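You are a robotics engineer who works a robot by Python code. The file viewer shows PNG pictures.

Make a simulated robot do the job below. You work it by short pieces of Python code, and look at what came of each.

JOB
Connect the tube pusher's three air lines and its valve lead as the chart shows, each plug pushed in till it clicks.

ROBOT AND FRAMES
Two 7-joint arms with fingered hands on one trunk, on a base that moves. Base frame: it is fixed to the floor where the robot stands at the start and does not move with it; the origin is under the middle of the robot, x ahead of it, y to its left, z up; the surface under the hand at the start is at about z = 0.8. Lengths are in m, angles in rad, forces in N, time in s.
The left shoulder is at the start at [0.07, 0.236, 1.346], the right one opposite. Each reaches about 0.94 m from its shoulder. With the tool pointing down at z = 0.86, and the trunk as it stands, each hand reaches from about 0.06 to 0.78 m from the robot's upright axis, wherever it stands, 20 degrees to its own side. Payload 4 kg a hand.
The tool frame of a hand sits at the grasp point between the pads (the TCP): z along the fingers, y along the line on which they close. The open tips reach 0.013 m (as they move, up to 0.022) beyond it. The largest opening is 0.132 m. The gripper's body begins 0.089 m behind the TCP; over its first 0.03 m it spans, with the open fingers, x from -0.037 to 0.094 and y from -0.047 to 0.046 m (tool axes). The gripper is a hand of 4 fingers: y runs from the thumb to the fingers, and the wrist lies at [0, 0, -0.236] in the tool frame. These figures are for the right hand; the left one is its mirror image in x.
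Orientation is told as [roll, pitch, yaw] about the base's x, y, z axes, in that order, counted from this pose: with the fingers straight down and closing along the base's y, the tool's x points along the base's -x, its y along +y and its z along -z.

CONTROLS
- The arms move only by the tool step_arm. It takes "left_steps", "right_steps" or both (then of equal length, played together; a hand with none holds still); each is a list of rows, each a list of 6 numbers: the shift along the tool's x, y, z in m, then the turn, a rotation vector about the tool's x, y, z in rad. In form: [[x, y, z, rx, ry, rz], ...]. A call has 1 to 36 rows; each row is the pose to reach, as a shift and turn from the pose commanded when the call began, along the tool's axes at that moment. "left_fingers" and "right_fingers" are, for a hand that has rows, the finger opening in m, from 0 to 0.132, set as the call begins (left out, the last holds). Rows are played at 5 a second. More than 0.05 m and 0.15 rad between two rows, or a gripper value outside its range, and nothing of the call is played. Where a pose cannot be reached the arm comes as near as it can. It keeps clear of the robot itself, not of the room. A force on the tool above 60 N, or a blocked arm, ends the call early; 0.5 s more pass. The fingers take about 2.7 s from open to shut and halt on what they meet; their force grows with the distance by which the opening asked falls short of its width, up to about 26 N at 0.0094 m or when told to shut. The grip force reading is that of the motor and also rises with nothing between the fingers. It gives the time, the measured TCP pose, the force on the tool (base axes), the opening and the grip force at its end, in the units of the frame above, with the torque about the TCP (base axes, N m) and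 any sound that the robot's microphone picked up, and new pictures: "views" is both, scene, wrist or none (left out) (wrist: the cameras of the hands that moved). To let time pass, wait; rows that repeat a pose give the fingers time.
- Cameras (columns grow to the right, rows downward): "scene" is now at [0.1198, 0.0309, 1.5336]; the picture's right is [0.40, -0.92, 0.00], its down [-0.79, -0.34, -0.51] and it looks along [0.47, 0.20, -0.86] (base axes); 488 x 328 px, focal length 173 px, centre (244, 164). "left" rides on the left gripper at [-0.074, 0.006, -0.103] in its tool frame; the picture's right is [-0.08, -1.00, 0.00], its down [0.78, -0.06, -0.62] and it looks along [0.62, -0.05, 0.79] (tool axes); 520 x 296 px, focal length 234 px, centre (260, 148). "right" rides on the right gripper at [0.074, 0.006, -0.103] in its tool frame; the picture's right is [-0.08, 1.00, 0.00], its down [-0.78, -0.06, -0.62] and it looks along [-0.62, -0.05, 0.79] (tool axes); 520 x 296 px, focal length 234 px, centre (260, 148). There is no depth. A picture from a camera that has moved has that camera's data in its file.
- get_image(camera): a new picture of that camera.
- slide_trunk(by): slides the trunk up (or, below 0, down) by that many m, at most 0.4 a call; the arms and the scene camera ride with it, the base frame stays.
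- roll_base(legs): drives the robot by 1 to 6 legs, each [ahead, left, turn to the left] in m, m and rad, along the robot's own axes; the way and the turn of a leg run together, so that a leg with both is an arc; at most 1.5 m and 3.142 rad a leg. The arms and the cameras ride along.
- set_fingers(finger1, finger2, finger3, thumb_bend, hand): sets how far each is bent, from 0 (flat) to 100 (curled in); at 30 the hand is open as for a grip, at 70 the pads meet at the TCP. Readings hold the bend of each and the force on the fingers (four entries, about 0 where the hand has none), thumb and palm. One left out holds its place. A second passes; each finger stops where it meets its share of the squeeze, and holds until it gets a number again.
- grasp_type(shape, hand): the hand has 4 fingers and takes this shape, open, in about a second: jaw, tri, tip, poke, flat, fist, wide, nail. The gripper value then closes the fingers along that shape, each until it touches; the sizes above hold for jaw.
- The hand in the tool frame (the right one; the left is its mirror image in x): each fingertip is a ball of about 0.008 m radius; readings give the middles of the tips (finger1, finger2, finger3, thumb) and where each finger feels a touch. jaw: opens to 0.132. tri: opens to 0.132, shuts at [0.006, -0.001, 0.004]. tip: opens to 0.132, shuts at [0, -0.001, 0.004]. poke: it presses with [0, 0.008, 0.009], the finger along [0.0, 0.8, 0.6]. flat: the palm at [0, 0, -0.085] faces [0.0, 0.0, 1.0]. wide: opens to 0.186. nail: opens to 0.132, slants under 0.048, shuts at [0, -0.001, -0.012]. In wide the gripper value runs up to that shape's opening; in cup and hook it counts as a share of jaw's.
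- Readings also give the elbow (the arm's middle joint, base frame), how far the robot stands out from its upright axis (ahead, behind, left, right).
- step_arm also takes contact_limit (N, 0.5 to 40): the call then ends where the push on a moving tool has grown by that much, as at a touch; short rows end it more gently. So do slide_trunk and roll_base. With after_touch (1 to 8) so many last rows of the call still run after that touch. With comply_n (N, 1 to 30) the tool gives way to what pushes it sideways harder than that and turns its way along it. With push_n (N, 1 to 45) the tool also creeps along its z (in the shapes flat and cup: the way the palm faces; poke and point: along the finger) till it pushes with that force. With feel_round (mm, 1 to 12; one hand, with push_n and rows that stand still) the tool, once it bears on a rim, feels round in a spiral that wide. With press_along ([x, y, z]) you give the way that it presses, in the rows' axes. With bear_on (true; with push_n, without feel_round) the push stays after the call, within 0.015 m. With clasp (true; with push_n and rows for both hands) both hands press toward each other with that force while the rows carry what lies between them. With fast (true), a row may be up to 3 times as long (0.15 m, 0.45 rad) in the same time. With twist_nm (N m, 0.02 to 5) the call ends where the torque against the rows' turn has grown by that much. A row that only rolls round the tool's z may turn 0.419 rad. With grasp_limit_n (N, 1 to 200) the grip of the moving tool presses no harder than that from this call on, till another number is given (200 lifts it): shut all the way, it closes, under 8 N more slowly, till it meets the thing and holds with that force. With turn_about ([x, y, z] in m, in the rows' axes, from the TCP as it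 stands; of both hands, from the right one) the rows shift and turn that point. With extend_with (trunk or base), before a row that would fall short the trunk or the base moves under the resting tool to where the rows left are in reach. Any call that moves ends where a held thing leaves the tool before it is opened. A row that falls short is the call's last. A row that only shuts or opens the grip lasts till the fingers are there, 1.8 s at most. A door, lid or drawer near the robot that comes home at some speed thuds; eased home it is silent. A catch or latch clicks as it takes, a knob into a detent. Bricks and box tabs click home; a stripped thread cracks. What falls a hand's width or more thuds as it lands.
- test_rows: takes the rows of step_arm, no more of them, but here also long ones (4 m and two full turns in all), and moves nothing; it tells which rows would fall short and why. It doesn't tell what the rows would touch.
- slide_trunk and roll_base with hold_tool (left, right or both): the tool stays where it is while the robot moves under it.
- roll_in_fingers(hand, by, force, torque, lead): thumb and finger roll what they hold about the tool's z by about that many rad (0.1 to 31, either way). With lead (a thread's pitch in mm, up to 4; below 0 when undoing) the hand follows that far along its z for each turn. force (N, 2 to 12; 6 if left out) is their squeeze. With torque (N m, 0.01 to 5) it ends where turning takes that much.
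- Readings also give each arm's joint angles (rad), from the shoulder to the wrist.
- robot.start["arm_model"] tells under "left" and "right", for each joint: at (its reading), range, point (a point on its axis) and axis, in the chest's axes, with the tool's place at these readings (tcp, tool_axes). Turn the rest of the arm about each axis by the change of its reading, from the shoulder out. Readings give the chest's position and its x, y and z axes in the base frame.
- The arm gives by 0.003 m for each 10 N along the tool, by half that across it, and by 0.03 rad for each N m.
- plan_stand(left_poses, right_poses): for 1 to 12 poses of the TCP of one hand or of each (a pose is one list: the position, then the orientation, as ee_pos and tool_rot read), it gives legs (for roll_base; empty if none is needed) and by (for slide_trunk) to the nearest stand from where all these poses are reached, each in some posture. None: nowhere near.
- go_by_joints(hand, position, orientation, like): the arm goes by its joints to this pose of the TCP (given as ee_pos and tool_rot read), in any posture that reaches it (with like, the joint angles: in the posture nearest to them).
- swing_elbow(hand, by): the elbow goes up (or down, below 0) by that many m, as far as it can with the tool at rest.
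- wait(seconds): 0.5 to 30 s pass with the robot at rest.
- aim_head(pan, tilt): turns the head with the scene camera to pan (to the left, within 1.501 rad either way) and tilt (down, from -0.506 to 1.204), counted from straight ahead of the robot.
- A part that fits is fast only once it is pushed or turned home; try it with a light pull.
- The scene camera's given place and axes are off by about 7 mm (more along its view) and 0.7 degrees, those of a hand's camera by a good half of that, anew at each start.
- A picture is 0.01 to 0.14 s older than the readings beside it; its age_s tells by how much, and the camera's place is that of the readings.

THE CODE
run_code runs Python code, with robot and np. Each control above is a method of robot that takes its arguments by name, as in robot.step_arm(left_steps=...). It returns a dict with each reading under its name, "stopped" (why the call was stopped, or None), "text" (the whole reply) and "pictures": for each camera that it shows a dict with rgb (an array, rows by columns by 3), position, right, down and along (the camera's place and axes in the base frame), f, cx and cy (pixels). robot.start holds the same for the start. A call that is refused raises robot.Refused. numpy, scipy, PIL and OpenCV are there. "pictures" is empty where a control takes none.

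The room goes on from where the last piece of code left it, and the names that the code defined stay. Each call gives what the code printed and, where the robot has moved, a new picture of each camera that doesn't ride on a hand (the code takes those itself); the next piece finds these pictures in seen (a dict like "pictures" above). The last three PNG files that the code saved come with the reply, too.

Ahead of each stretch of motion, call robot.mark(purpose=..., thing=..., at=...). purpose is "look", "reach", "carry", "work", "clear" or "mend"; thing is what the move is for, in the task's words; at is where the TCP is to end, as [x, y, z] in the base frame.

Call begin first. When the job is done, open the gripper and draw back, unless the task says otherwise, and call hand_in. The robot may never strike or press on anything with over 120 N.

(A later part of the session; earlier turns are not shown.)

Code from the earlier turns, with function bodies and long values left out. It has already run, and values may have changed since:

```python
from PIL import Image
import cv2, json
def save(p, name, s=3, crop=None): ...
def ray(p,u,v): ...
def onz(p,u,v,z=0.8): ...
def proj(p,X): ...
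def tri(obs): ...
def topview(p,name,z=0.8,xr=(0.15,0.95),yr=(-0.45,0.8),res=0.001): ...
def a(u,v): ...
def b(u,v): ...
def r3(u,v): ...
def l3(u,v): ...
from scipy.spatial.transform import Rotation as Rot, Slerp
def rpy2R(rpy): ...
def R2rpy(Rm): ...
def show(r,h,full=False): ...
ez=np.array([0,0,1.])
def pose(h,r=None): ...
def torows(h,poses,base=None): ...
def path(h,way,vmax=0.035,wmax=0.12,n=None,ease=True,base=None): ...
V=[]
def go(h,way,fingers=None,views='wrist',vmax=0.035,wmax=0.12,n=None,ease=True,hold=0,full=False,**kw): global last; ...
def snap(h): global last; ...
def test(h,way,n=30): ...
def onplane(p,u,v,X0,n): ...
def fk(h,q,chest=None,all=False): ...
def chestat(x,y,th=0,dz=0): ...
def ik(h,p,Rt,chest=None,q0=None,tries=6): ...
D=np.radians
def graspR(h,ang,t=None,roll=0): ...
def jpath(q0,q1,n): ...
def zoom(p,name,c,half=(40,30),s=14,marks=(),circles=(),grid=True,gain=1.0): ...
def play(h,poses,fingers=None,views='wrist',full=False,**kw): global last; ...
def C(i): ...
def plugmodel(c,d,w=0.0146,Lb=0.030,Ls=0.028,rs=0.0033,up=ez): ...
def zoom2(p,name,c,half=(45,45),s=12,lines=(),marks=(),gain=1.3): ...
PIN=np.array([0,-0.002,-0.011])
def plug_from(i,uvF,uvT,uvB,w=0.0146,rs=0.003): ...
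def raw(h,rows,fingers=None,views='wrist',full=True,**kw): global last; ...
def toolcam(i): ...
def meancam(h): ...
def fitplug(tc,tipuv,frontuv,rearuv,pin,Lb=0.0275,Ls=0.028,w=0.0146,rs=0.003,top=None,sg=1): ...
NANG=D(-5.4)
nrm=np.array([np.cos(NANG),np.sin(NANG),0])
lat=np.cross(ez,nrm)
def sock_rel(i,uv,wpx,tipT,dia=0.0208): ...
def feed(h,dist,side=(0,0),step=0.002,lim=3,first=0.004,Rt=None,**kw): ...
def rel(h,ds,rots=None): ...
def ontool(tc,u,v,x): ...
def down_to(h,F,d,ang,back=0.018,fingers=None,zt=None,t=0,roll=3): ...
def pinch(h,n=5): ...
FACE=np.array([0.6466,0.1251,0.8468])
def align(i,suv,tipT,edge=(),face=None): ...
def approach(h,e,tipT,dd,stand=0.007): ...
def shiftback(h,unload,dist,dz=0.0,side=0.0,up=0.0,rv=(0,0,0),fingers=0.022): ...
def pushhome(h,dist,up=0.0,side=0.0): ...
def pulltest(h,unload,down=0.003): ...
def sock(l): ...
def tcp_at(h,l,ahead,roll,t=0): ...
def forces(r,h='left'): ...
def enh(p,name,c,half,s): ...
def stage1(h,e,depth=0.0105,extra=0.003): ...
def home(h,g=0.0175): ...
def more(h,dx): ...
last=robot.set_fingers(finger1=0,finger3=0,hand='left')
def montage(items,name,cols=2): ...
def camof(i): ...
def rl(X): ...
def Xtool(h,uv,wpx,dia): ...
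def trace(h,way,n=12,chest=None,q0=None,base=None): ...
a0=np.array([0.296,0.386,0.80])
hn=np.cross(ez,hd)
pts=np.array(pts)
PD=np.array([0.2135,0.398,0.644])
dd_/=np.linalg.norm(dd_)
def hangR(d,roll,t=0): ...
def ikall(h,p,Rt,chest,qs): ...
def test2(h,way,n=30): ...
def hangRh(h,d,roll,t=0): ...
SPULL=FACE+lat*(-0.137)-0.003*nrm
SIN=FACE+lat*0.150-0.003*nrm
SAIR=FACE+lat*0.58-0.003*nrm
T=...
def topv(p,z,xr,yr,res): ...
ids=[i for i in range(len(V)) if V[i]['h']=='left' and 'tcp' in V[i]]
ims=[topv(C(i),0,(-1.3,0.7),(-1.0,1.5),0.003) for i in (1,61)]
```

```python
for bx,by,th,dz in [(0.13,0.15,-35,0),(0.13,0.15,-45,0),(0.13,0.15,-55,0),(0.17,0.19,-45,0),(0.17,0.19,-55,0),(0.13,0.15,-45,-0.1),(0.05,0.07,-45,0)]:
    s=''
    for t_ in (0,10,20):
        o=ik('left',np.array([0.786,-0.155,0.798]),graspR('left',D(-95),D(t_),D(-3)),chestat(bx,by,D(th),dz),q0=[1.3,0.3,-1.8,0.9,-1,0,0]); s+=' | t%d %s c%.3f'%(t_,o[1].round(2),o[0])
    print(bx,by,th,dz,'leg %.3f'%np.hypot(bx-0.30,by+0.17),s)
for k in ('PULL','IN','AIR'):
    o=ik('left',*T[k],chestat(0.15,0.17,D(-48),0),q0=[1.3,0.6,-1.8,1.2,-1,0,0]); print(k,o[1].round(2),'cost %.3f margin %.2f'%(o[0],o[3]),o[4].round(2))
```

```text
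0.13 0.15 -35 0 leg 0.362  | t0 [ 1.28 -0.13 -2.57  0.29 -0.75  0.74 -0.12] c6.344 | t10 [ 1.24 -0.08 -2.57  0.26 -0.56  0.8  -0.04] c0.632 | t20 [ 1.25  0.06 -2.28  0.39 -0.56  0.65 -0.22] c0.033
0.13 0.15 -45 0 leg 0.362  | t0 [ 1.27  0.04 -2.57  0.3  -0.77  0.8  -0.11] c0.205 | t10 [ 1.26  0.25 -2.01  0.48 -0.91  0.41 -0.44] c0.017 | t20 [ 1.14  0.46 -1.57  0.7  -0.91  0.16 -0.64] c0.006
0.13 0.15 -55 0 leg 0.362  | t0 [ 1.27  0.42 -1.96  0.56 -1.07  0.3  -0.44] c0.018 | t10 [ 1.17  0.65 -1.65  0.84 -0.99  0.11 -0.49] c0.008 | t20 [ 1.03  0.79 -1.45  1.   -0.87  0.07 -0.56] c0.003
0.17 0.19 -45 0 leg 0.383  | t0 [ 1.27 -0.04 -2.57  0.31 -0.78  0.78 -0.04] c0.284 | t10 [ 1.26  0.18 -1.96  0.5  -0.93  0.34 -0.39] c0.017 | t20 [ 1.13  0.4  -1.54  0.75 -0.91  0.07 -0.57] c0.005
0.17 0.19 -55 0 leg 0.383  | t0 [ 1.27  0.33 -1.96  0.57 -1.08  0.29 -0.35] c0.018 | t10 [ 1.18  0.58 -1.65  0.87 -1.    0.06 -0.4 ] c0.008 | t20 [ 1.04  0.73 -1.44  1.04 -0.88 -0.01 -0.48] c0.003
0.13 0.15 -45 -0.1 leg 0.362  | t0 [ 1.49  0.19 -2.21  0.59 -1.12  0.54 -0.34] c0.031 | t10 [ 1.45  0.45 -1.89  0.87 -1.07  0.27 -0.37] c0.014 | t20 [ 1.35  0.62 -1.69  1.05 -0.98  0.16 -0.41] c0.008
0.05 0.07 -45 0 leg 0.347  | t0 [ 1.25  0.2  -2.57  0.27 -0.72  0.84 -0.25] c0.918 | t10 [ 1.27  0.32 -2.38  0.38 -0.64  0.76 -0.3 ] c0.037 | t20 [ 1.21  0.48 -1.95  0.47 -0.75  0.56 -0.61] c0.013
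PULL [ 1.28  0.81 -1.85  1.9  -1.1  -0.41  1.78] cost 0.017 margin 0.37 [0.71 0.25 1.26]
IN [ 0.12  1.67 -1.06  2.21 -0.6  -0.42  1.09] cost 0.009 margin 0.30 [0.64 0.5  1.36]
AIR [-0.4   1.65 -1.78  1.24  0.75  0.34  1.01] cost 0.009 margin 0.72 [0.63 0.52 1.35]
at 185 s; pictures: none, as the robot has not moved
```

```python
for bx,by,th in [(-0.05,0.0,0),(-0.1,0.03,0),(-0.07,0.06,0),(-0.1,0.136,0),(-0.1,0.1,-15),(-0.1,0.136,-20),(-0.15,0.136,-25),(-0.12,0.2,-25)]:
  ch=chestat(bx,by,D(th),0)
  for t_,roll in ((20,-45),(30,-45),(20,-55)):
    Rh=hangRh('left',dd_,D(roll),D(t_)); g=PD-Rh@PIN; w=g-Rh[:,2]*0.28
    rs_=ikall('left',g,Rh,ch,[[0.31,0.41,-2.12,1.44,-0.82,-1.77,-1.24]])
    o=min(rs_,key=lambda x:x[0])
    print(bx,by,th,'t',t_,'roll',roll,o[1].round(2),'cost %.3f margin %.2f'%(o[0],o[3]),o[4].round(2))
  for t_ in (10,25):
    o=ik('left',T['PULL'][0],graspR('left',NANG,D(t_),D(-6)),ch,q0=[1.3,0.3,-1.8,1.0,-1,0,0]); print('     PULL',t_,o[1].round(2),'cost %.3f margin %.2f'%(o[0],o[3]),o[4].round(2))
print('blue, right hand')
for bx,by,th in [(0.12,0.15,0),(0.12,0.15,10),(0.13,0.16,15),(0.15,0.17,10)]:
    ch=chestat(bx,by,D(th),0)
    o=ik('right',np.array([0.786,-0.16,0.798]),graspR('right',D(85),0,D(3)),ch,q0=[1.3,0.3,-1.8,1.0,-1,0,-1]); print(bx,by,th,o[1].round(2),'cost %.3f margin %.2f'%(o[0],o[3]),o[4].round(2))
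    for k in ('IN','AIR'):
        o=ik('left',*T[k],ch,q0=[1.3,0.6,-1.8,1.2,-1,0,0]); print('    ',k,o[1].round(2),'cost %.3f margin %.2f'%(o[0],o[3]),o[4].round(2))
```

```text
-0.05 0.0 0 t 20 roll -45 [ 0.59  0.42 -2.42  1.24 -0.84 -1.59 -1.07] cost 0.045 margin 0.14 [0.18 0.36 1.06]
-0.05 0.0 0 t 30 roll -45 [ 0.74  0.48 -2.53  1.43 -0.63 -1.44 -1.24] cost 0.048 margin 0.04 [0.21 0.38 1.09]
-0.05 0.0 0 t 20 roll -55 [ 0.5   0.48 -2.15  1.2  -0.8  -1.63 -1.23] cost 0.030 margin 0.37 [0.16 0.37 1.06]
     PULL 10 [ 1.23 -0.01 -1.62  0.71 -1.08 -0.2   0.57] cost 0.017 margin 0.39 [0.35 0.2  1.23]
     PULL 25 [ 0.88  0.19 -1.13  1.14 -0.88 -0.83  0.26] cost 0.005 margin 0.58 [0.3  0.27 1.14]
-0.1 0.03 0 t 20 roll -45 [ 0.65  0.39 -2.38  1.23 -0.77 -1.55 -1.23] cost 0.040 margin 0.19 [0.15 0.38 1.07]
-0.1 0.03 0 t 30 roll -45 [ 0.76  0.5  -2.41  1.42 -0.51 -1.42 -1.49] cost 0.038 margin 0.15 [0.17 0.41 1.1 ]
-0.1 0.03 0 t 20 roll -55 [ 0.55  0.43 -2.09  1.16 -0.77 -1.6  -1.35] cost 0.026 margin 0.41 [0.13 0.38 1.06]
     PULL 10 [ 1.3  -0.34 -2.57  0.28 -0.67  0.62  1.08] cost 0.366 margin 0.00 [0.27 0.13 1.23]
     PULL 25 [ 0.95  0.   -1.07  0.78 -0.76 -0.76  0.04] cost 0.008 margin 0.40 [0.26 0.24 1.16]
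-0.07 0.06 0 t 20 roll -45 [ 0.56  0.37 -2.27  1.23 -0.84 -1.65 -1.21] cost 0.038 margin 0.29 [0.16 0.4  1.05]
-0.07 0.06 0 t 30 roll -45 [ 0.68  0.45 -2.32  1.41 -0.73 -1.5  -1.32] cost 0.033 margin 0.25 [0.19 0.43 1.08]
-0.07 0.06 0 t 20 roll -55 [ 0.47  0.4  -2.02  1.18 -0.79 -1.7  -1.36] cost 0.029 margin 0.31 [0.14 0.41 1.05]
     PULL 10 [ 1.34 -0.36 -2.49  0.41 -0.72  0.52  1.11] cost 0.082 margin 0.04 [0.31 0.15 1.25]
     PULL 25 [ 0.9  -0.01 -1.07  0.89 -0.77 -0.85  0.1 ] cost 0.009 margin 0.39 [0.28 0.26 1.14]
-0.1 0.136 0 t 20 roll -45 [ 0.54  0.27 -2.13  1.17 -0.8  -1.68 -1.38] cost 0.033 margin 0.33 [0.13 0.44 1.04]
-0.1 0.136 0 t 30 roll -45 [ 0.61  0.37 -2.1   1.34 -0.76 -1.55 -1.48] cost 0.025 margin 0.46 [0.15 0.47 1.06]
-0.1 0.136 0 t 20 roll -55 [ 0.45  0.26 -1.91  1.08 -0.76 -1.73 -1.49] cost 0.029 margin 0.28 [0.11 0.43 1.03]
     PULL 10 [ 0.98 -0.4  -0.39  0.29 -0.28 -1.04 -0.84] cost 5.803 margin 0.00 [0.25 0.22 1.2 ]
     PULL 25 [ 0.91 -0.39 -0.66  0.37 -0.19 -0.88 -0.71] cost 0.050 margin 0.01 [0.23 0.22 1.17]
-0.1 0.1 -15 t 20 roll -45 [ 0.39  0.49 -1.98  1.26 -0.77 -1.72 -1.27] cost 0.029 margin 0.29 [0.17 0.42 1.05]
-0.1 0.1 -15 t 30 roll -45 [ 0.48  0.59 -2.01  1.42 -0.75 -1.57 -1.32] cost 0.022 margin 0.44 [0.2  0.44 1.07]
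-0.1 0.1 -15 t 20 roll -55 [ 0.3   0.5  -1.74  1.21 -0.69 -1.76 -1.43] cost 0.026 margin 0.25 [0.15 0.42 1.04]
     PULL 10 [ 1.3  -0.03 -1.9   0.46 -0.99  0.11  0.77] cost 0.023 margin 0.37 [0.34 0.18 1.25]
     PULL 25 [ 0.91  0.22 -1.04  0.99 -0.84 -0.84  0.3 ] cost 0.004 margin 0.62 [0.31 0.28 1.15]
-0.1 0.136 -20 t 20 roll -45 [ 0.31  0.49 -1.85  1.26 -0.71 -1.77 -1.35] cost 0.029 margin 0.24 [0.18 0.43 1.04]
-0.1 0.136 -20 t 30 roll -45 [ 0.36  0.59 -1.84  1.42 -0.73 -1.63 -1.37] cost 0.020 margin 0.37 [0.2  0.46 1.06]
-0.1 0.136 -20 t 20 roll -55 [ 0.22  0.48 -1.63  1.21 -0.62 -1.81 -1.49] cost 0.028 margin 0.20 [0.16 0.43 1.03]
     PULL 10 [ 1.28  0.03 -1.77  0.48 -1.02  0.    0.76] cost 0.019 margin 0.43 [0.35 0.2  1.24]
     PULL 25 [ 0.85  0.24 -0.93  1.01 -0.82 -0.92  0.27] cost 0.003 margin 0.64 [0.32 0.29 1.14]
-0.15 0.136 -25 t 20 roll -45 [ 0.32  0.55 -1.79  1.26 -0.71 -1.7  -1.35] cost 0.023 margin 0.30 [0.16 0.42 1.05]
-0.15 0.136 -25 t 30 roll -45 [ 0.37  0.66 -1.79  1.42 -0.71 -1.56 -1.39] cost 0.016 margin 0.45 [0.19 0.45 1.07]
-0.15 0.136 -25 t 20 roll -55 [ 0.23  0.53 -1.54  1.2  -0.65 -1.75 -1.49] cost 0.023 margin 0.26 [0.14 0.43 1.04]
     PULL 10 [ 1.35  0.01 -2.42  0.38 -0.73  0.54  1.15] cost 0.046 margin 0.15 [0.31 0.16 1.25]
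     PULL 25 [ 0.9   0.3  -0.9   0.87 -0.79 -0.83  0.2 ] cost 0.002 margin 0.68 [0.3  0.27 1.15]
-0.12 0.2 -25 t 20 roll -45 [ 0.27  0.44 -1.7   1.23 -0.63 -1.81 -1.48] cost 0.029 margin 0.20 [0.17 0.46 1.03]
-0.12 0.2 -25 t 30 roll -45 [ 0.28  0.55 -1.64  1.4  -0.68 -1.69 -1.5 ] cost 0.020 margin 0.32 [0.18 0.49 1.04]
-0.12 0.2 -25 t 20 roll -55 [ 0.2   0.41 -1.51  1.17 -0.56 -1.84 -1.59] cost 0.031 margin 0.16 [0.15 0.45 1.02]
     PULL 10 [ 1.31 -0.14 -2.57  0.28 -0.67  0.63  1.33] cost 0.105 margin 0.00 [0.31 0.19 1.23]
     PULL 25 [ 0.91  0.16 -0.89  0.8  -0.72 -0.91  0.18] cost 0.004 margin 0.56 [0.32 0.29 1.15]
blue, right hand
0.12 0.15 0 [ 1.28  0.13 -2.57  0.34 -0.79  0.79 -0.81] cost 0.061 margin 0.00 [ 0.52 -0.12  1.22]
     IN [ 1.35  0.51 -1.88  1.58 -1.06 -0.19  0.95] cost 0.014 margin 0.40 [0.5  0.53 1.27]
     AIR [ 1.26  0.92 -1.78  0.8  -1.07  0.25 -0.14] cost 0.012 margin 0.40 [0.41 0.64 1.27]
0.12 0.15 10 [ 1.26  0.55 -1.9   0.64 -1.1   0.24 -1.13] cost 0.017 margin 0.37 [ 0.55 -0.17  1.24]
     IN [ 1.37  0.26 -1.9   1.4  -1.07 -0.12  0.87] cost 0.016 margin 0.40 [0.47 0.51 1.27]
     AIR [ 1.34  0.53 -2.09  0.5  -1.    0.51 -0.11] cost 0.021 margin 0.46 [0.42 0.59 1.26]
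0.13 0.16 15 [ 1.23  0.79 -1.81  0.88 -1.09  0.13 -1.08] cost 0.013 margin 0.37 [ 0.56 -0.21  1.25]
     IN [ 1.36  0.13 -1.91  1.33 -1.08 -0.11  0.85] cost 0.018 margin 0.38 [0.46 0.51 1.26]
     AIR [ 1.35  0.4  -2.18  0.47 -0.97  0.56 -0.05] cost 0.024 margin 0.39 [0.42 0.59 1.26]
0.15 0.17 10 [ 1.25  0.71 -1.83  0.88 -1.1   0.12 -1.09] cost 0.014 margin 0.37 [ 0.56 -0.21  1.25]
     IN [ 1.37  0.25 -1.92  1.51 -1.07 -0.17  0.97] cost 0.016 margin 0.40 [0.5  0.53 1.27]
     AIR [ 1.31  0.73 -1.82  0.85 -1.08  0.2  -0.09] cost 0.013 margin 0.39 [0.41 0.67 1.27]
at 185 s; pictures: none, as the robot has not moved
```

```python
robot.mark(purpose='clear',thing='right arm, in from the wall before the base turns',at=[0.555,-0.02,1.27])
pr,Rr_=pose('right')
r=go('right',[(np.array([0.555,-0.02,1.27]),Rr_)],views='none'); print(r['stands out'])
def leg_to(x,y,th):
    bx,by,bt=last['robot x, y, heading']; dt=th-bt; dv=Rot.from_euler('z',-(bt+dt/2)).apply([x-bx,y-by,0])/np.sinc(dt/2/np.pi); return [float(dv[0]),float(dv[1]),float(dt)]
print(leg_to(-0.07,0.10,D(-15)))
el=np.array(r['right_elbow'])-[0.101,0.136,0]; print('elbow after',Rot.from_euler('z',D(-15)).apply(el)+[-0.07,0.10,0])
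```

```text
t 186.9 stopped None
right pos [0.5554, -0.0198, 1.2687] rot [-0.001, 0.002, -0.001] F [-0.9, -0.9, -0.5] M [-0.02, 0.03, 0.0] open 0.132 grip 0.0
   q [2.609, 0.49, -2.162, 1.957, -1.222, 0.81, 1.335] elbow [0.3455, -0.241, 1.6032]
  > right joints allow a turn about the tool's z of: [1.745, -4.363]
   rows 8 miss [ 0.0004  0.0002 -0.0013]
[0.506, 0.288, 0.658, 0.452]
[-0.1654485120145734, -0.057892801038247246, -0.2617993877991494]
elbow after [ 0.0686 -0.3274  1.6032]
at 187 s; pictures: scene
```

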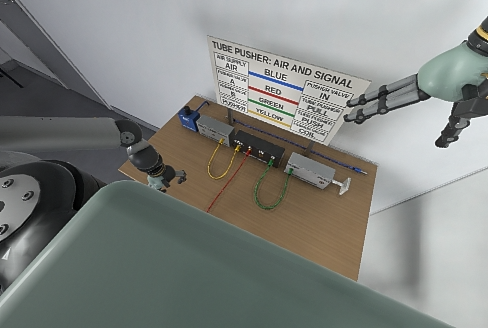

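```python
robot.mark(purpose='mend',thing='red air line, free plug hanging over the table edge',at=[0.281,0.45,0.87])
last=robot.roll_base(legs=[leg_to(-0.07,0.112,D(-15))]); show(last,'both'); print(last['robot x, y, heading'],last['chest position'])
p=last['pictures']['scene']; p['h']='scene'; V.append(p); print(len(V)-1); save(p,'a.png')
snap('left'); save(V[-1],'b.png')
```

```text
t 189.0 stopped None
left pos [0.2826, 0.4465, 0.8698] rot [-0.001, 0.002, 0.78] F [-0.4, 0.0, 0.2] M [-0.01, 0.01, 0.02] open 0.0499 grip 0.0
   q [1.581, 1.655, -2.224, 2.274, -1.051, -0.398, -1.578] elbow [0.1458, 0.6573, 1.3196]
right pos [0.3248, -0.1561, 1.271] rot [-0.001, 0.001, -0.271] F [0.1, 1.0, 0.1] M [0.01, 0.03, -0.02] open 0.132 grip 0.1
   q [2.609, 0.49, -2.162, 1.957, -1.222, 0.81, 1.333] elbow [0.0646, -0.3171, 1.6024]
[-0.0705, 0.1109, -0.275] [-0.0708, 0.1131, 1.3391]
84
   view 85
at 189 s; pictures: scene, a.png, b.png
```

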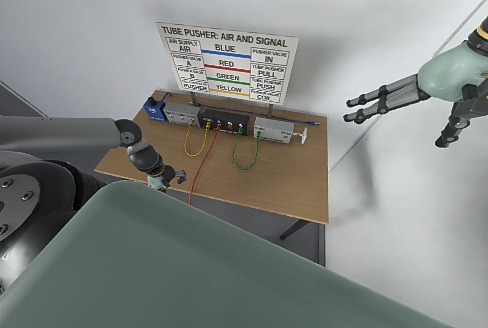

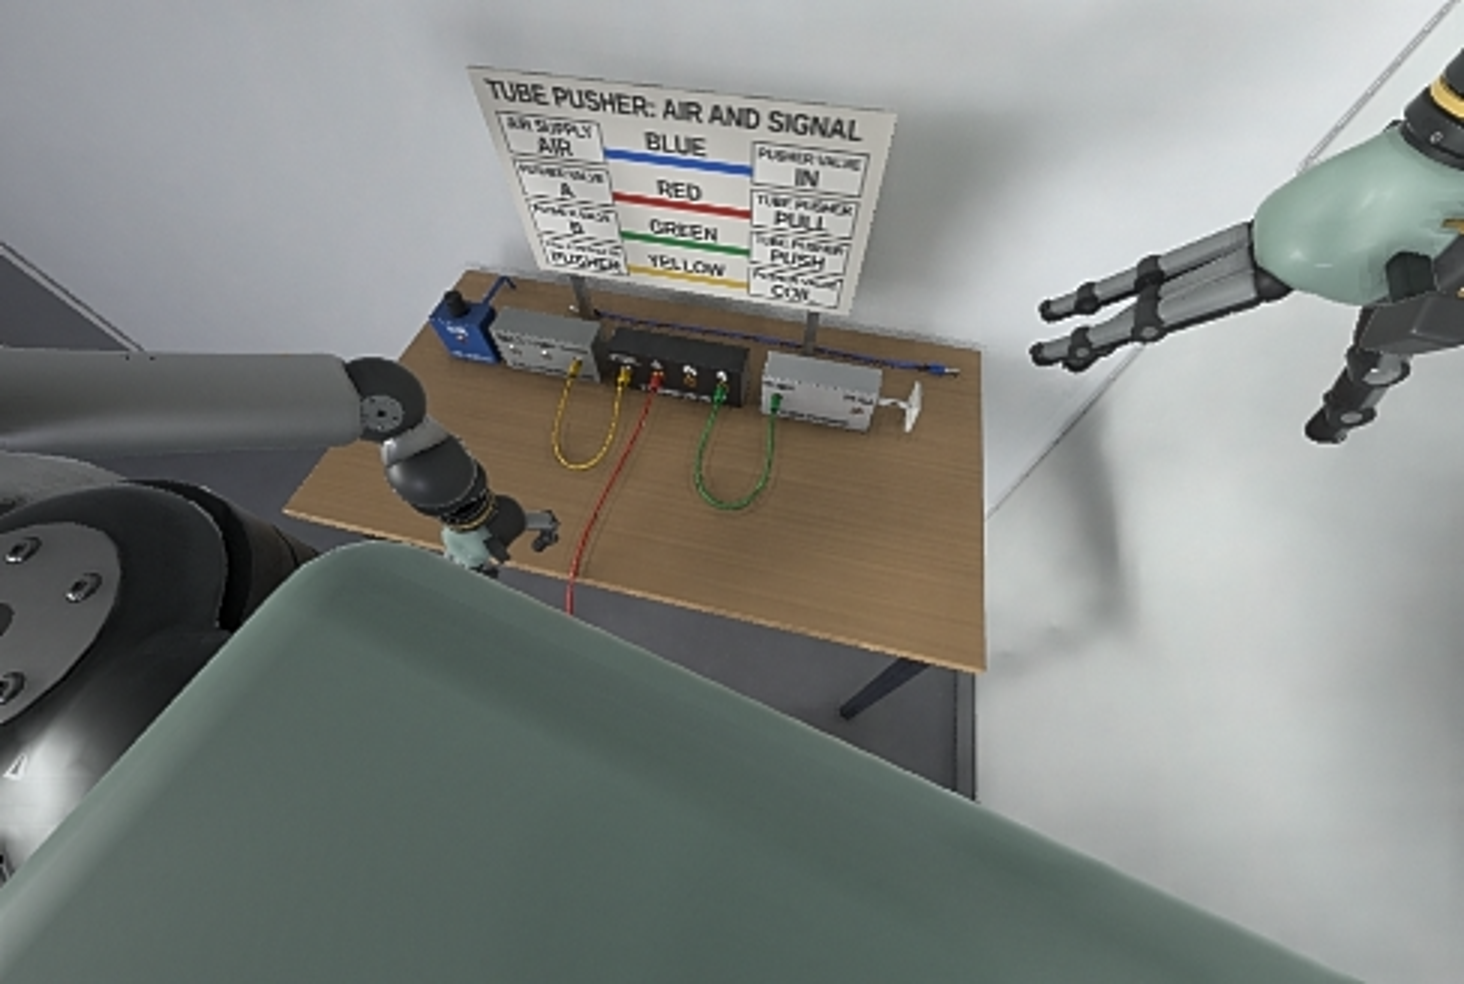

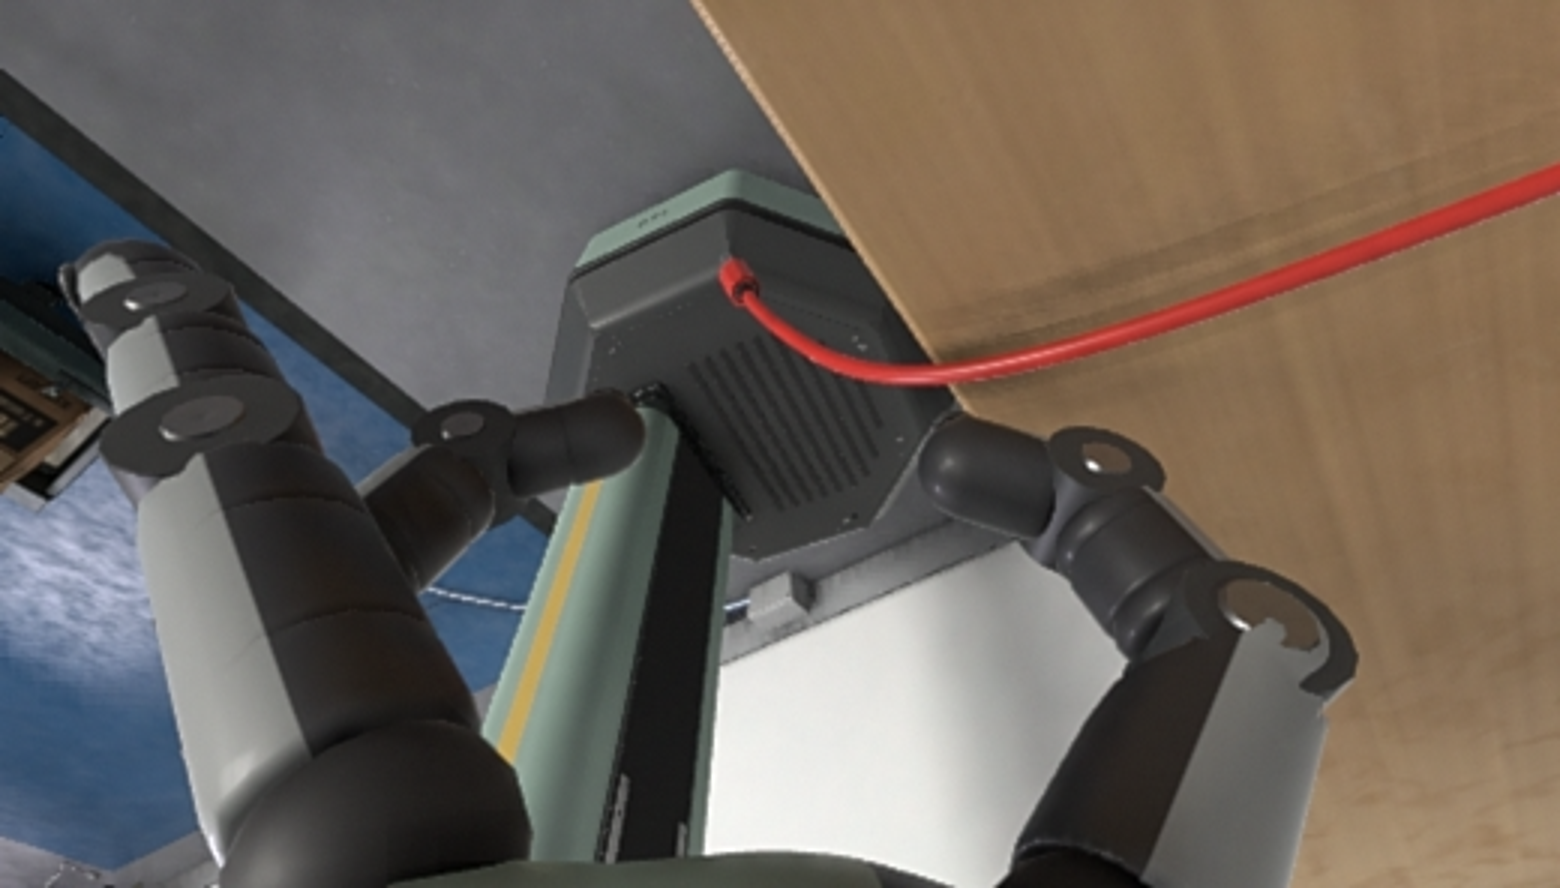

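```python
zoom(V[85],'a.png',(247,93),(18,18),24,gain=1.5)
```

```text
a.png origin 229 75 scale 24
at 189 s; pictures: a.png
```

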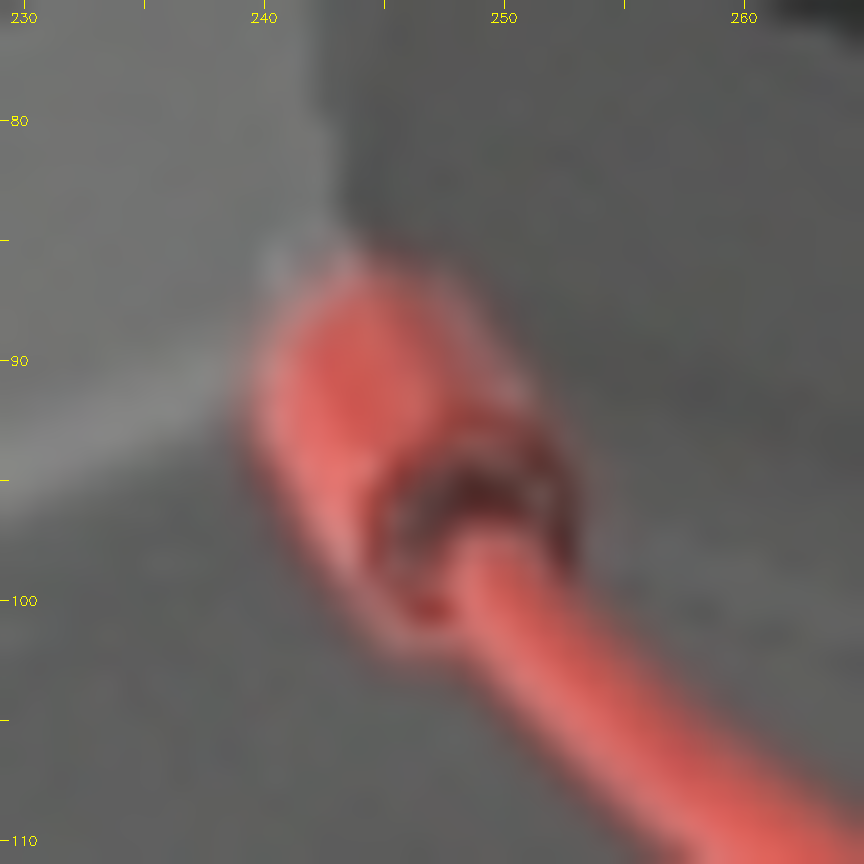

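```python
c83,c85=camof(83),camof(85)
Bk,res=tri([(c83,228.2,158.8),(c85,248.2,96.8)]); print('rear',Bk,res)
Fr,res=tri([(c83,226.0,150.0),(c85,244.5,90.8)]); print('front',Fr,res)
Tp,res=tri([(c83,224.5,141.8),(c85,241.8,86.0)]); print('tip',Tp,res)
dd_=(Tp-Bk)/np.linalg.norm(Tp-Bk); print(dd_,np.linalg.norm(Fr-Bk),np.linalg.norm(Tp-Fr))
for uv in [(315,124),(280,120),(265,113),(249.5,99)]: print(onplane(c85,*uv,a0,hn))
```

```text
rear [0.2212 0.4029 0.6666] [array([-0.,  0.]), array([ 0., -0.])]
front [0.2149 0.4056 0.6417] [array([-0.1,  0. ]), array([ 0.2, -0.1])]
tip [0.2075 0.4058 0.6125] [array([-0.3,  0. ]), array([ 0.4, -0.1])]
[-0.2455  0.0521 -0.968 ] 0.025878918736028947 0.030171726713797607
[0.2952 0.3861 0.7961]
[0.2619 0.3911 0.7595]
[0.2437 0.3938 0.727 ]
[0.2185 0.3975 0.6618]
at 189 s; pictures: none, as the robot has not moved
```

```python
PD=Fr-dd_*0.019
for t_,roll in ((20,-45),(25,-45),(30,-45),(20,-55)):
    Rh=hangR(dd_,D(roll),D(t_)); g=PD-Rh@PIN
    p0,Rn=pose('left'); sl=Slerp([0,1],Rot.from_matrix([Rn,Rh]))
    way=[(np.array([0.205,0.425,0.845]),sl(0.3).as_matrix()),(np.array([0.172,0.385,0.75]),sl(0.75).as_matrix()),(g-Rh[:,2]*0.042,Rh),(g,Rh)]
    print(t_,roll,test2('left',way),np.degrees(Rot.from_matrix(Rn.T@Rh).magnitude()).round(0),Rh[:,2].round(2),(g-Rh[:,2]*0.042).round(3))
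Rh=hangR(dd_,D(-45),D(25)); g=PD-Rh@PIN; sl=Slerp([0,1],Rot.from_matrix([Rn,Rh]))
way=[(np.array([0.205,0.425,0.845]),sl(0.3).as_matrix()),(np.array([0.172,0.385,0.75]),sl(0.75).as_matrix()),(g-Rh[:,2]*0.042,Rh)]
hose=np.r_[pts[3:10]+[0.001,0.003,0.002],[Bk,Fr,Tp]]
hose=np.concatenate([np.linspace(hose[i],hose[i+1],8) for i in range(len(hose)-1)])
HP={'cam':(-0.084,0.006,-0.103),'thumb':(0,-0.03,-0.012),'thumbk':(0,-0.06,-0.05),'f2':(0,0.03,-0.012),'f1':(-0.023,0.103,-0.012),'f3':(0.023,0.103,-0.012),'palm':(0,0,-0.1)}
for p,R_ in path('left',way,n=10,ease=False):
    s=''
    for k,v in HP.items():
        X=p+R_@np.array(v); de=np.hypot(max(0,0.296+0.095*(X[1]-0.386)-X[0]),max(0,X[2]-0.80,0.75-X[2])); s+=' %s %.3f/%.3f'%(k,np.linalg.norm(hose-X,axis=1).min(),de)
    print(p.round(3),s)
```

```text
20 -45 every row is in reach 63.0 [ 0.65  0.58 -0.49] [0.198 0.388 0.676]
25 -45 left hand would fall short: row 11, 12, 13, 14, 15, 16, 17, 18, 19, 20, 21, 22, 23, 24, 25, 26, 27, 28, 29, 30 (row 11: joint 3, 5 at its end (1 is at the shoulder); short by 0.006 m and 0.035 rad; another posture of the arm reaches the last pose; with extend_with the robot looks for a place from which the rows are in reach) 58.0 [ 0.6   0.57 -0.56] [0.2   0.389 0.678]
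30 -45 left hand would fall short: row 12, 13, 14, 15, 16, 17, 18, 19, 20, 21, 22, 23, 24, 25, 26, 27, 28, 29, 30 (row 12: joint 3, 5 at its end (1 is at the shoulder); short by 0.009 m and 0.035 rad; another posture of the arm reaches the last pose; with extend_with the robot looks for a place from which the rows are in reach) 53.0 [ 0.55  0.55 -0.63] [0.201 0.389 0.68 ]
20 -55 left hand would fall short: row 10, 11, 12, 13, 14, 15, 16, 17, 18, 19, 20, 21, 22, 23, 24, 25, 26, 27, 28, 29, 30 (row 10: joint 3, 5 at its end (1 is at the shoulder); short by 0.003 m and 0.017 rad; another posture of the arm reaches the last pose; with extend_with the robot looks for a place from which the rows are in reach) 63.0 [ 0.55  0.7  -0.45] [0.201 0.384 0.675]
[0.25  0.44  0.864]  cam 0.194/0.175 thumb 0.083/0.081 thumbk 0.104/0.114 f2 0.123/0.107 f1 0.186/0.139 f3 0.180/0.163 palm 0.175/0.174
[0.222 0.432 0.856]  cam 0.191/0.177 thumb 0.087/0.088 thumbk 0.109/0.110 f2 0.128/0.122 f1 0.191/0.159 f3 0.188/0.183 palm 0.177/0.178
[0.205 0.425 0.845]  cam 0.187/0.178 thumb 0.089/0.093 thumbk 0.110/0.108 f2 0.130/0.132 f1 0.191/0.170 f3 0.192/0.195 palm 0.178/0.180
[0.193 0.415 0.829]  cam 0.178/0.175 thumb 0.086/0.095 thumbk 0.110/0.104 f2 0.125/0.136 f1 0.186/0.175 f3 0.189/0.201 palm 0.175/0.177
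[0.183 0.403 0.809]  cam 0.166/0.167 thumb 0.084/0.098 thumbk 0.109/0.099 f2 0.119/0.140 f1 0.178/0.179 f3 0.182/0.206 palm 0.170/0.173
[0.176 0.392 0.785]  cam 0.156/0.158 thumb 0.082/0.104 thumbk 0.111/0.099 f2 0.112/0.145 f1 0.168/0.181 f3 0.174/0.210 palm 0.166/0.169
[0.172 0.386 0.76 ]  cam 0.146/0.149 thumb 0.079/0.108 thumbk 0.112/0.103 f2 0.104/0.149 f1 0.158/0.184 f3 0.165/0.212 palm 0.161/0.168
[0.174 0.385 0.735]  cam 0.135/0.140 thumb 0.071/0.108 thumbk 0.108/0.105 f2 0.093/0.147 f1 0.148/0.182 f3 0.155/0.210 palm 0.154/0.168
[0.184 0.386 0.707]  cam 0.119/0.126 thumb 0.057/0.106 thumbk 0.099/0.100 f2 0.074/0.141 f1 0.131/0.173 f3 0.137/0.202 palm 0.138/0.162
[0.2   0.389 0.678]  cam 0.099/0.112 thumb 0.046/0.110 thumbk 0.091/0.102 f2 0.051/0.136 f1 0.112/0.160 f3 0.116/0.193 palm 0.119/0.152
at 189 s; pictures: scene
```

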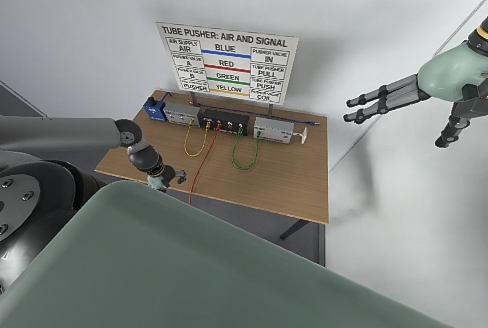

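```python
Rh=hangR(dd_,D(-45),D(20)); g=PD-Rh@PIN; sl=Slerp([0,1],Rot.from_matrix([Rn,Rh]))
for f1,f2 in ((0.3,0.75),(0.15,0.55),(0.05,0.4)):
    way=[(np.array([0.215,0.42,0.84]),sl(f1).as_matrix()),(np.array([0.187,0.385,0.75]),sl(f2).as_matrix()),(g-Rh[:,2]*0.042,Rh),(g,Rh)]
    print(f1,f2,test2('left',way))
way=[(np.array([0.215,0.42,0.84]),sl(0.15).as_matrix()),(np.array([0.187,0.385,0.75]),sl(0.55).as_matrix()),(g-Rh[:,2]*0.042,Rh),(g,Rh)]
trace('left',way,n=10)
tipA=np.array([0.045,-0.0005,-0.0135])
RP=graspR('left',NANG,D(18),D(-5)); gp=SPULL-nrm*0.08; gp[2]=0.842
back=[(np.array([0.165,0.36,0.74]),graspR('left',D(-140),D(-25),D(-10))),(np.array([0.17,0.29,0.85]),graspR('left',D(-120),D(0),D(-5))),(np.array([0.30,0.12,0.89]),graspR('left',D(-75),D(15),D(-5))),(np.array([0.47,0.015,0.865]),graspR('left',D(-25),D(18),D(-5))),(gp,RP)]
print(np.degrees(Rot.from_matrix(Rh.T@back[0][1]).magnitude()))
print(test2('left',way+back,n=36))
```

```text
0.3 0.75 left hand would fall short: row 11, 12, 13, 14, 15, 16, 17, 18, 19, 20, 21, 22, 23, 24, 25, 26, 27, 28, 29, 30 (row 11: joint 3, 5 at its end (1 is at the shoulder); short by 0.007 m and 0.035 rad; another posture of the arm reaches the last pose; with extend_with the robot looks for a place from which the rows are in reach)
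0.15 0.55 every row is in reach
0.05 0.4 every row is in reach
[0.242 0.433 0.857] [ 0.1   1.61 -0.94  2.37 -0.9  -0.62 -1.52] err 0.0000 margin 0.14 [0.17 0.65 1.33]
[0.215 0.42  0.84 ] [ 0.16  1.51 -1.11  2.41 -0.9  -0.86 -1.49] err 0.0001 margin 0.10 [0.17 0.65 1.29]
[0.202 0.406 0.816] [ 0.27  1.32 -1.31  2.38 -1.03 -1.16 -1.35] err 0.0001 margin 0.14 [0.18 0.63 1.23]
[0.192 0.393 0.786] [ 0.01  1.18 -1.19  2.29 -0.75 -1.43 -1.67] err 0.0000 margin 0.23 [0.15 0.62 1.18]
[0.187 0.385 0.756] [ 0.23  1.03 -1.52  2.15 -0.76 -1.61 -1.54] err 0.0000 margin 0.36 [0.18 0.58 1.14]
[0.187 0.385 0.733] [ 0.28  0.9  -1.66  2.01 -0.73 -1.73 -1.5 ] err 0.0000 margin 0.27 [0.19 0.55 1.11]
[0.189 0.386 0.713] [ 0.3   0.78 -1.75  1.85 -0.68 -1.83 -1.49] err 0.0000 margin 0.18 [0.19 0.52 1.08]
[0.193 0.387 0.693] [ 0.31  0.67 -1.82  1.68 -0.63 -1.9  -1.49] err 0.0000 margin 0.11 [0.18 0.48 1.06]
[0.199 0.388 0.674] [ 0.3   0.56 -1.87  1.48 -0.6  -1.94 -1.48] err 0.0000 margin 0.07 [0.18 0.45 1.04]
[0.226 0.413 0.655] [ 0.34  0.56 -1.91  1.38 -0.71 -1.83 -1.38] err 0.0000 margin 0.18 [0.19 0.45 1.04]
36.2949194732619
left hand would fall short: row 20, 21, 22, 23, 24, 25, 26, 27, 28, 29, 30, 31, 32, 33, 34, 35 (row 20: joint 7 at its end (1 is at the shoulder); short by 0.023 m and 0.122 rad; another posture of the arm reaches the last pose; with extend_with the robot looks for a place from which the rows are in reach)
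at 189 s; pictures: scene
```

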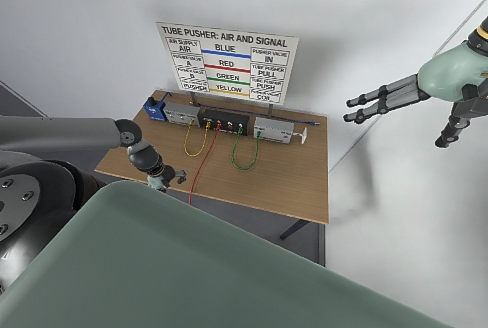

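```python
Rh=hangR(dd_,D(-45),D(24)); g=PD-Rh@PIN; sl=Slerp([0,1],Rot.from_matrix([Rn,Rh]))
way=[(np.array([0.215,0.42,0.84]),sl(0.08).as_matrix()),(np.array([0.187,0.385,0.75]),sl(0.45).as_matrix()),(g-Rh[:,2]*0.042,Rh),(g,Rh)]
print(test2('left',way))
RP=graspR('left',NANG,D(22),D(-5))
def tst(ws):
    ps=path('left',way,n=10,ease=False)+path('left',ws,n=26,ease=False,base=(g,Rh))
    t=robot.test_rows(left_steps=torows('left',ps)); return t['text'].split('\n')[0][:260]
for a,b,c_ in [((0.185,0.385,0.75),(0.20,0.34,0.855),(0.30,0.17,0.885)),((0.19,0.39,0.75),(0.23,0.36,0.86),(0.33,0.19,0.885))]:
  for y1,y2 in ((-125,-75),(-110,-65),(-100,-55)):
    R2=graspR('left',D(y1),D(8),D(0)); s2=Slerp([0,1],Rot.from_matrix([Rh,R2]))
    back=[(np.array(a),s2(0.55).as_matrix()),(np.array(b),R2),(np.array(c_),graspR('left',D(y2),D(20),D(-5))),(np.array([0.46,0.025,0.87]),graspR('left',D(-22),D(22),D(-5))),(gp,RP)]
    print(a,y1,y2,tst(back))
```

```text
every row is in reach
(0.185, 0.385, 0.75) -125 -75 every row is in reach
(0.185, 0.385, 0.75) -110 -65 every row is in reach
(0.185, 0.385, 0.75) -100 -55 every row is in reach
(0.19, 0.39, 0.75) -125 -75 every row is in reach
(0.19, 0.39, 0.75) -110 -65 every row is in reach
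(0.19, 0.39, 0.75) -100 -55 every row is in reach
at 189 s; pictures: scene
```

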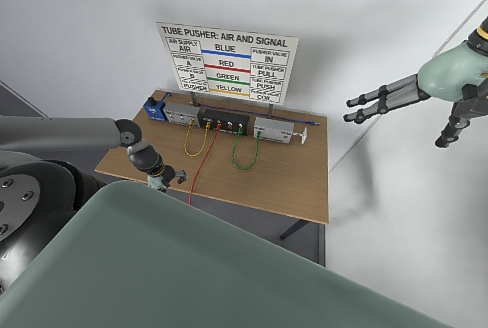

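```python
robot.mark(purpose='reach',thing='red air line, free plug',at=[float(x) for x in g])
r=go('left',way[:3],fingers=0.032,vmax=0.025,wmax=0.09,full=True)
save(V[-1],'a.png'); c=camof(len(V)-1); print([proj(c,X).round(1) for X in (Bk,Fr,Tp)])
zoom(V[-1],'b.png',(262,135),(45,45),10,gain=1.3,marks=[proj(c,X) for X in (Bk,Fr,Tp)])
```

```text
t 193.4 stopped None
left pos [0.1992, 0.3892, 0.6764] rot [0.331, -0.952, 0.352] F [-0.1, 0.2, 0.2] M [-0.01, 0.03, 0.01] open 0.0315 grip 0.1
   q [0.14, 0.578, -1.545, 1.48, -1.117, -1.988, -1.185] elbow [0.1447, 0.4636, 1.0313]
   tips [[-0.0234, 0.1025, -0.0117], [-0.0004, 0.0241, -0.0103], [0.0223, 0.1033, -0.0123], [-0.0001, -0.025, -0.0122]] bend [2.0, 65.0, 1.0, 50.0] ff [0.0, 0.1, 0.0, 0.0, 0.1, 0.0]
  > left joints allow a turn about the tool's z of: [1.745, -5.411]
   rows 16 miss [-0.0002  0.0007 -0.001 ]
   view 86
[array([268.2, 105.2]), array([263.2, 126.1]), array([261.5, 146.4])]
b.png origin 217 90 scale 10
at 193 s; pictures: scene, a.png, b.png
```

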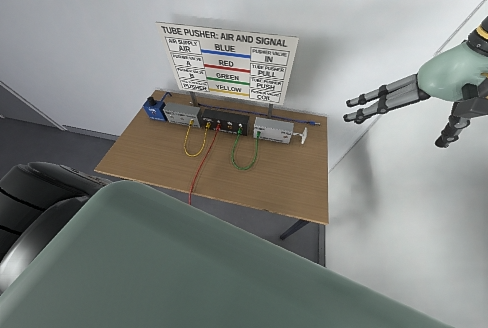

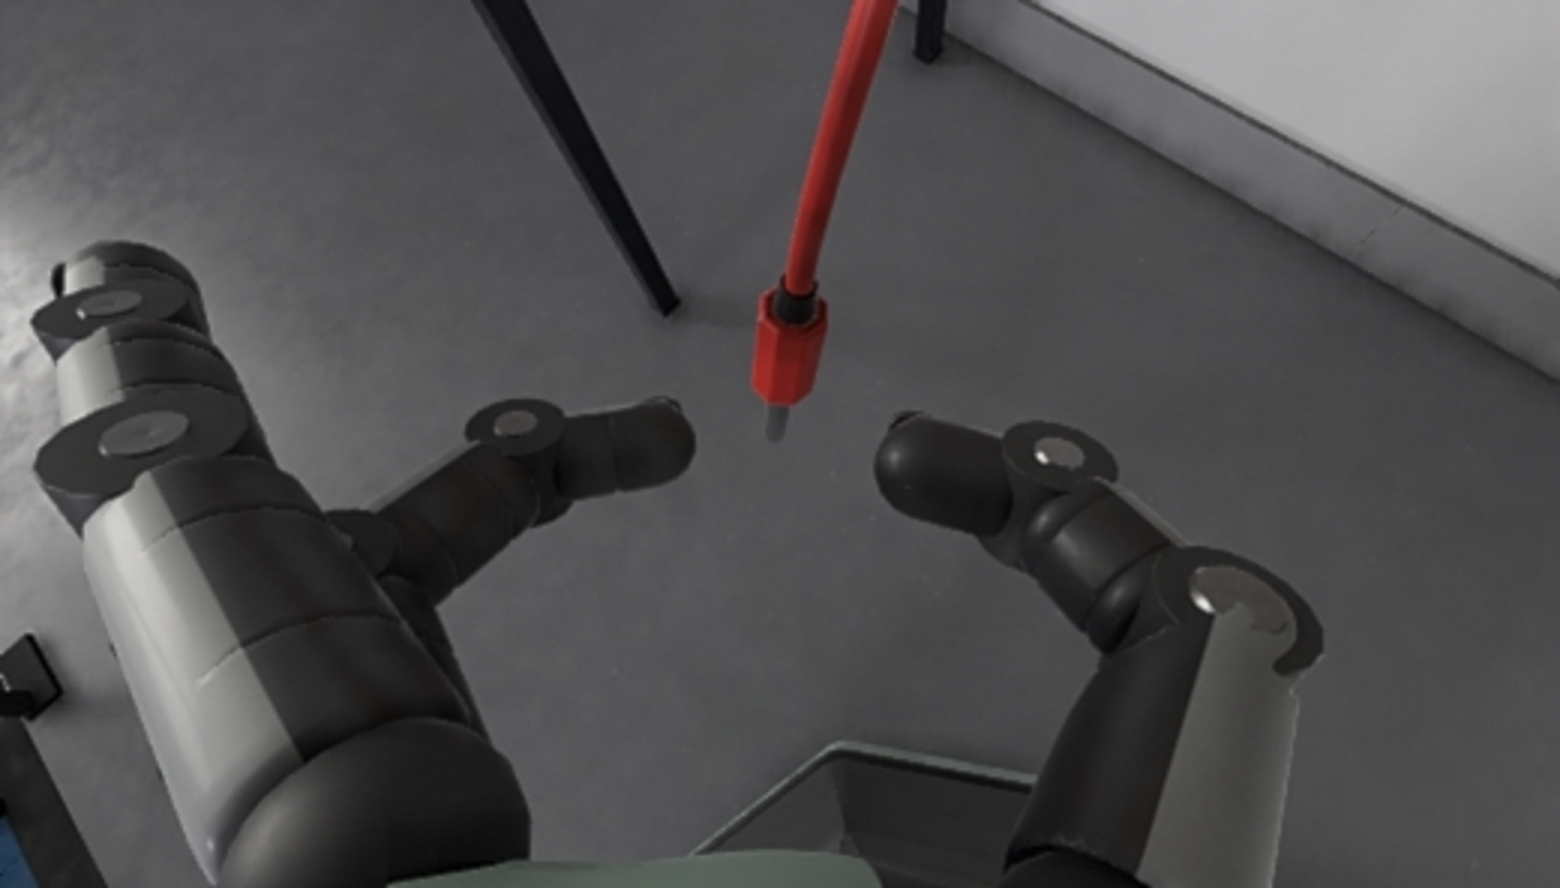

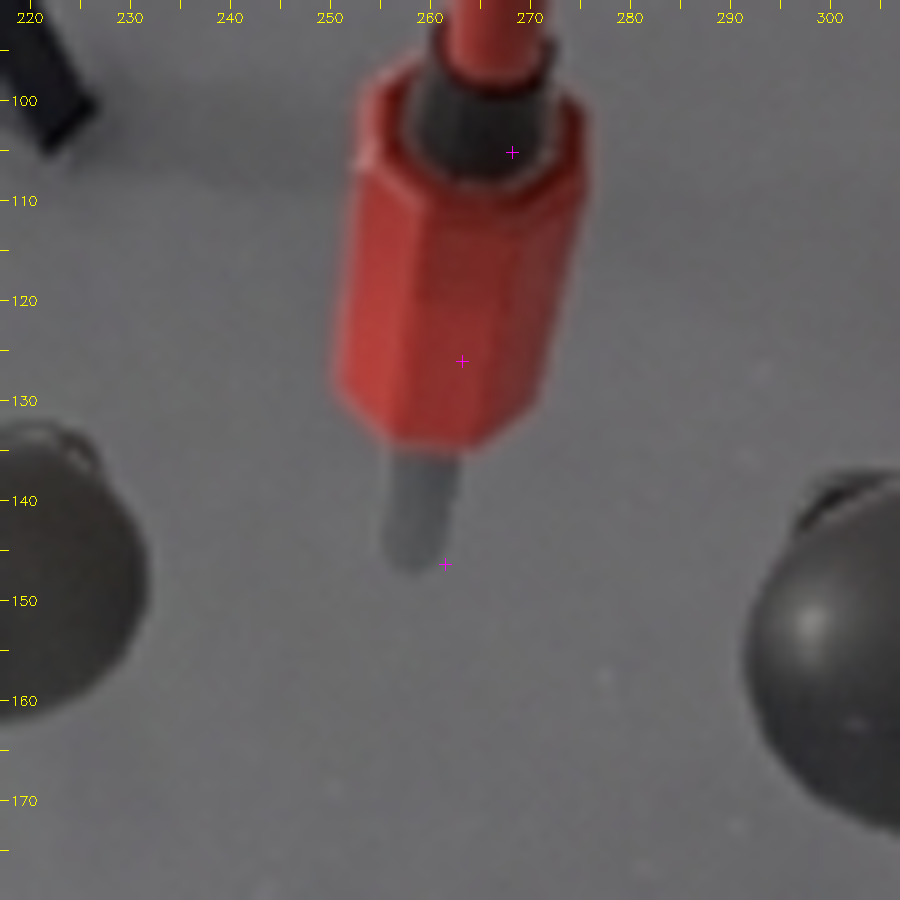

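```python
c86=camof(86); tp,tR=pose('left')
B2,res=tri([(c83,228.2,158.8),(c85,248.2,96.8),(c86,264.6,102.6)]); print('rear',B2,res,tR.T@(B2-tp))
F2_,res=tri([(c83,226.0,150.0),(c85,244.5,90.8),(c86,260.7,126.0)]); print('front',F2_,res,tR.T@(F2_-tp))
T2,res=tri([(c83,224.5,141.8),(c85,241.8,86.0),(c86,258.4,144.7)]); print('tip',T2,res,tR.T@(T2-tp))
print('by width: rear',Xtool('left',(264.6,102.6),23.5,0.01427),'front',Xtool('left',(260.7,126),20.6,0.01427))
print('in V74 grip: rear',Xtool('left',(265.5,131.5),29.8,0.01427))
print('pred',[tR.T@(X-tp) for X in (Bk,Fr,Tp)])
zoom(V[65],'a.png',(262,165),(45,50),9,gain=1.3)
```

```text
rear [0.2216 0.4042 0.6685] [array([-0.4,  0.1]), array([-0.5, -0.2]), array([ 2. , -0.3])] [-0.0087 -0.0024  0.0266]
front [0.2147 0.4062 0.6422] [array([-0.4, -0. ]), array([-0.2, -0.1]), array([ 1.6, -0.3])] [ 0.0161 -0.0018  0.038 ]
tip [0.2078 0.4072 0.6146] [array([-0.7,  0.1]), array([-0.2, -0.3]), array([ 1.7, -0.3])] [ 0.0421 -0.0023  0.0494]
by width: rear [-0.0111 -0.0008  0.0214] front [ 0.0111 -0.0002  0.0296]
in V74 grip: rear [-0.0141 -0.0004 -0.0143]
pred [array([-0.0068, -0.0036,  0.0266]), array([ 0.0164, -0.0025,  0.038 ]), array([ 0.0443, -0.0036,  0.0496])]
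a.png origin 217 115 scale 9
at 193 s; pictures: a.png
```

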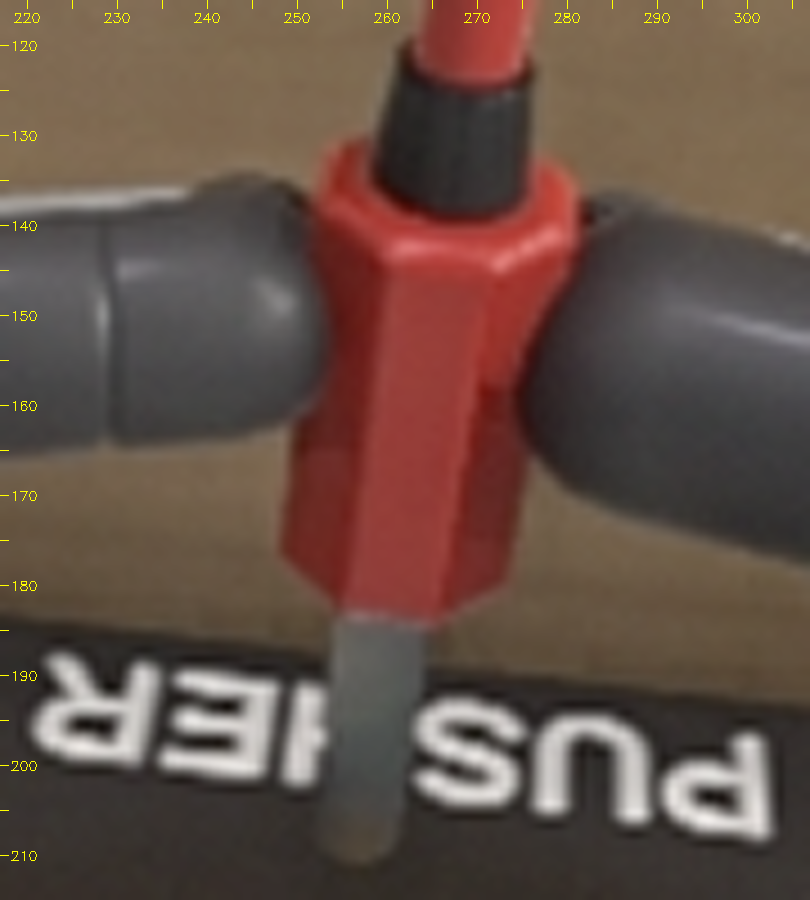

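```python
r=raw('left',[[-0.0006*s,0.0003*s,0.042*s,0,0,0] for s in (0.15,0.42,0.7,0.9,1)],fingers=0.026)
zoom(V[-1],'b.png',(262,155),(45,45),10,gain=1.3)
```

```text
t 194.8 stopped None
left pos [0.2259, 0.4142, 0.6543] rot [0.331, -0.952, 0.352] F [0.2, 1.0, 0.3] M [-0.02, 0.02, -0.01] open 0.0255 grip 0.0
   q [0.265, 0.56, -1.703, 1.367, -1.164, -1.838, -1.056] elbow [0.1772, 0.4544, 1.0388]
   tips [[-0.0226, 0.1011, -0.0097], [-0.0006, 0.0207, -0.0112], [0.0223, 0.1033, -0.0123], [-0.0003, -0.0225, -0.0128]] bend [2.0, 68.0, 0.0, 51.0] ff [0.1, 0.1, 0.0, 0.0, 0.1, 0.0]
  > left joints allow a turn about the tool's z of: [2.094, -5.76]
   view 87
b.png origin 217 110 scale 10
at 195 s; pictures: scene, b.png
```

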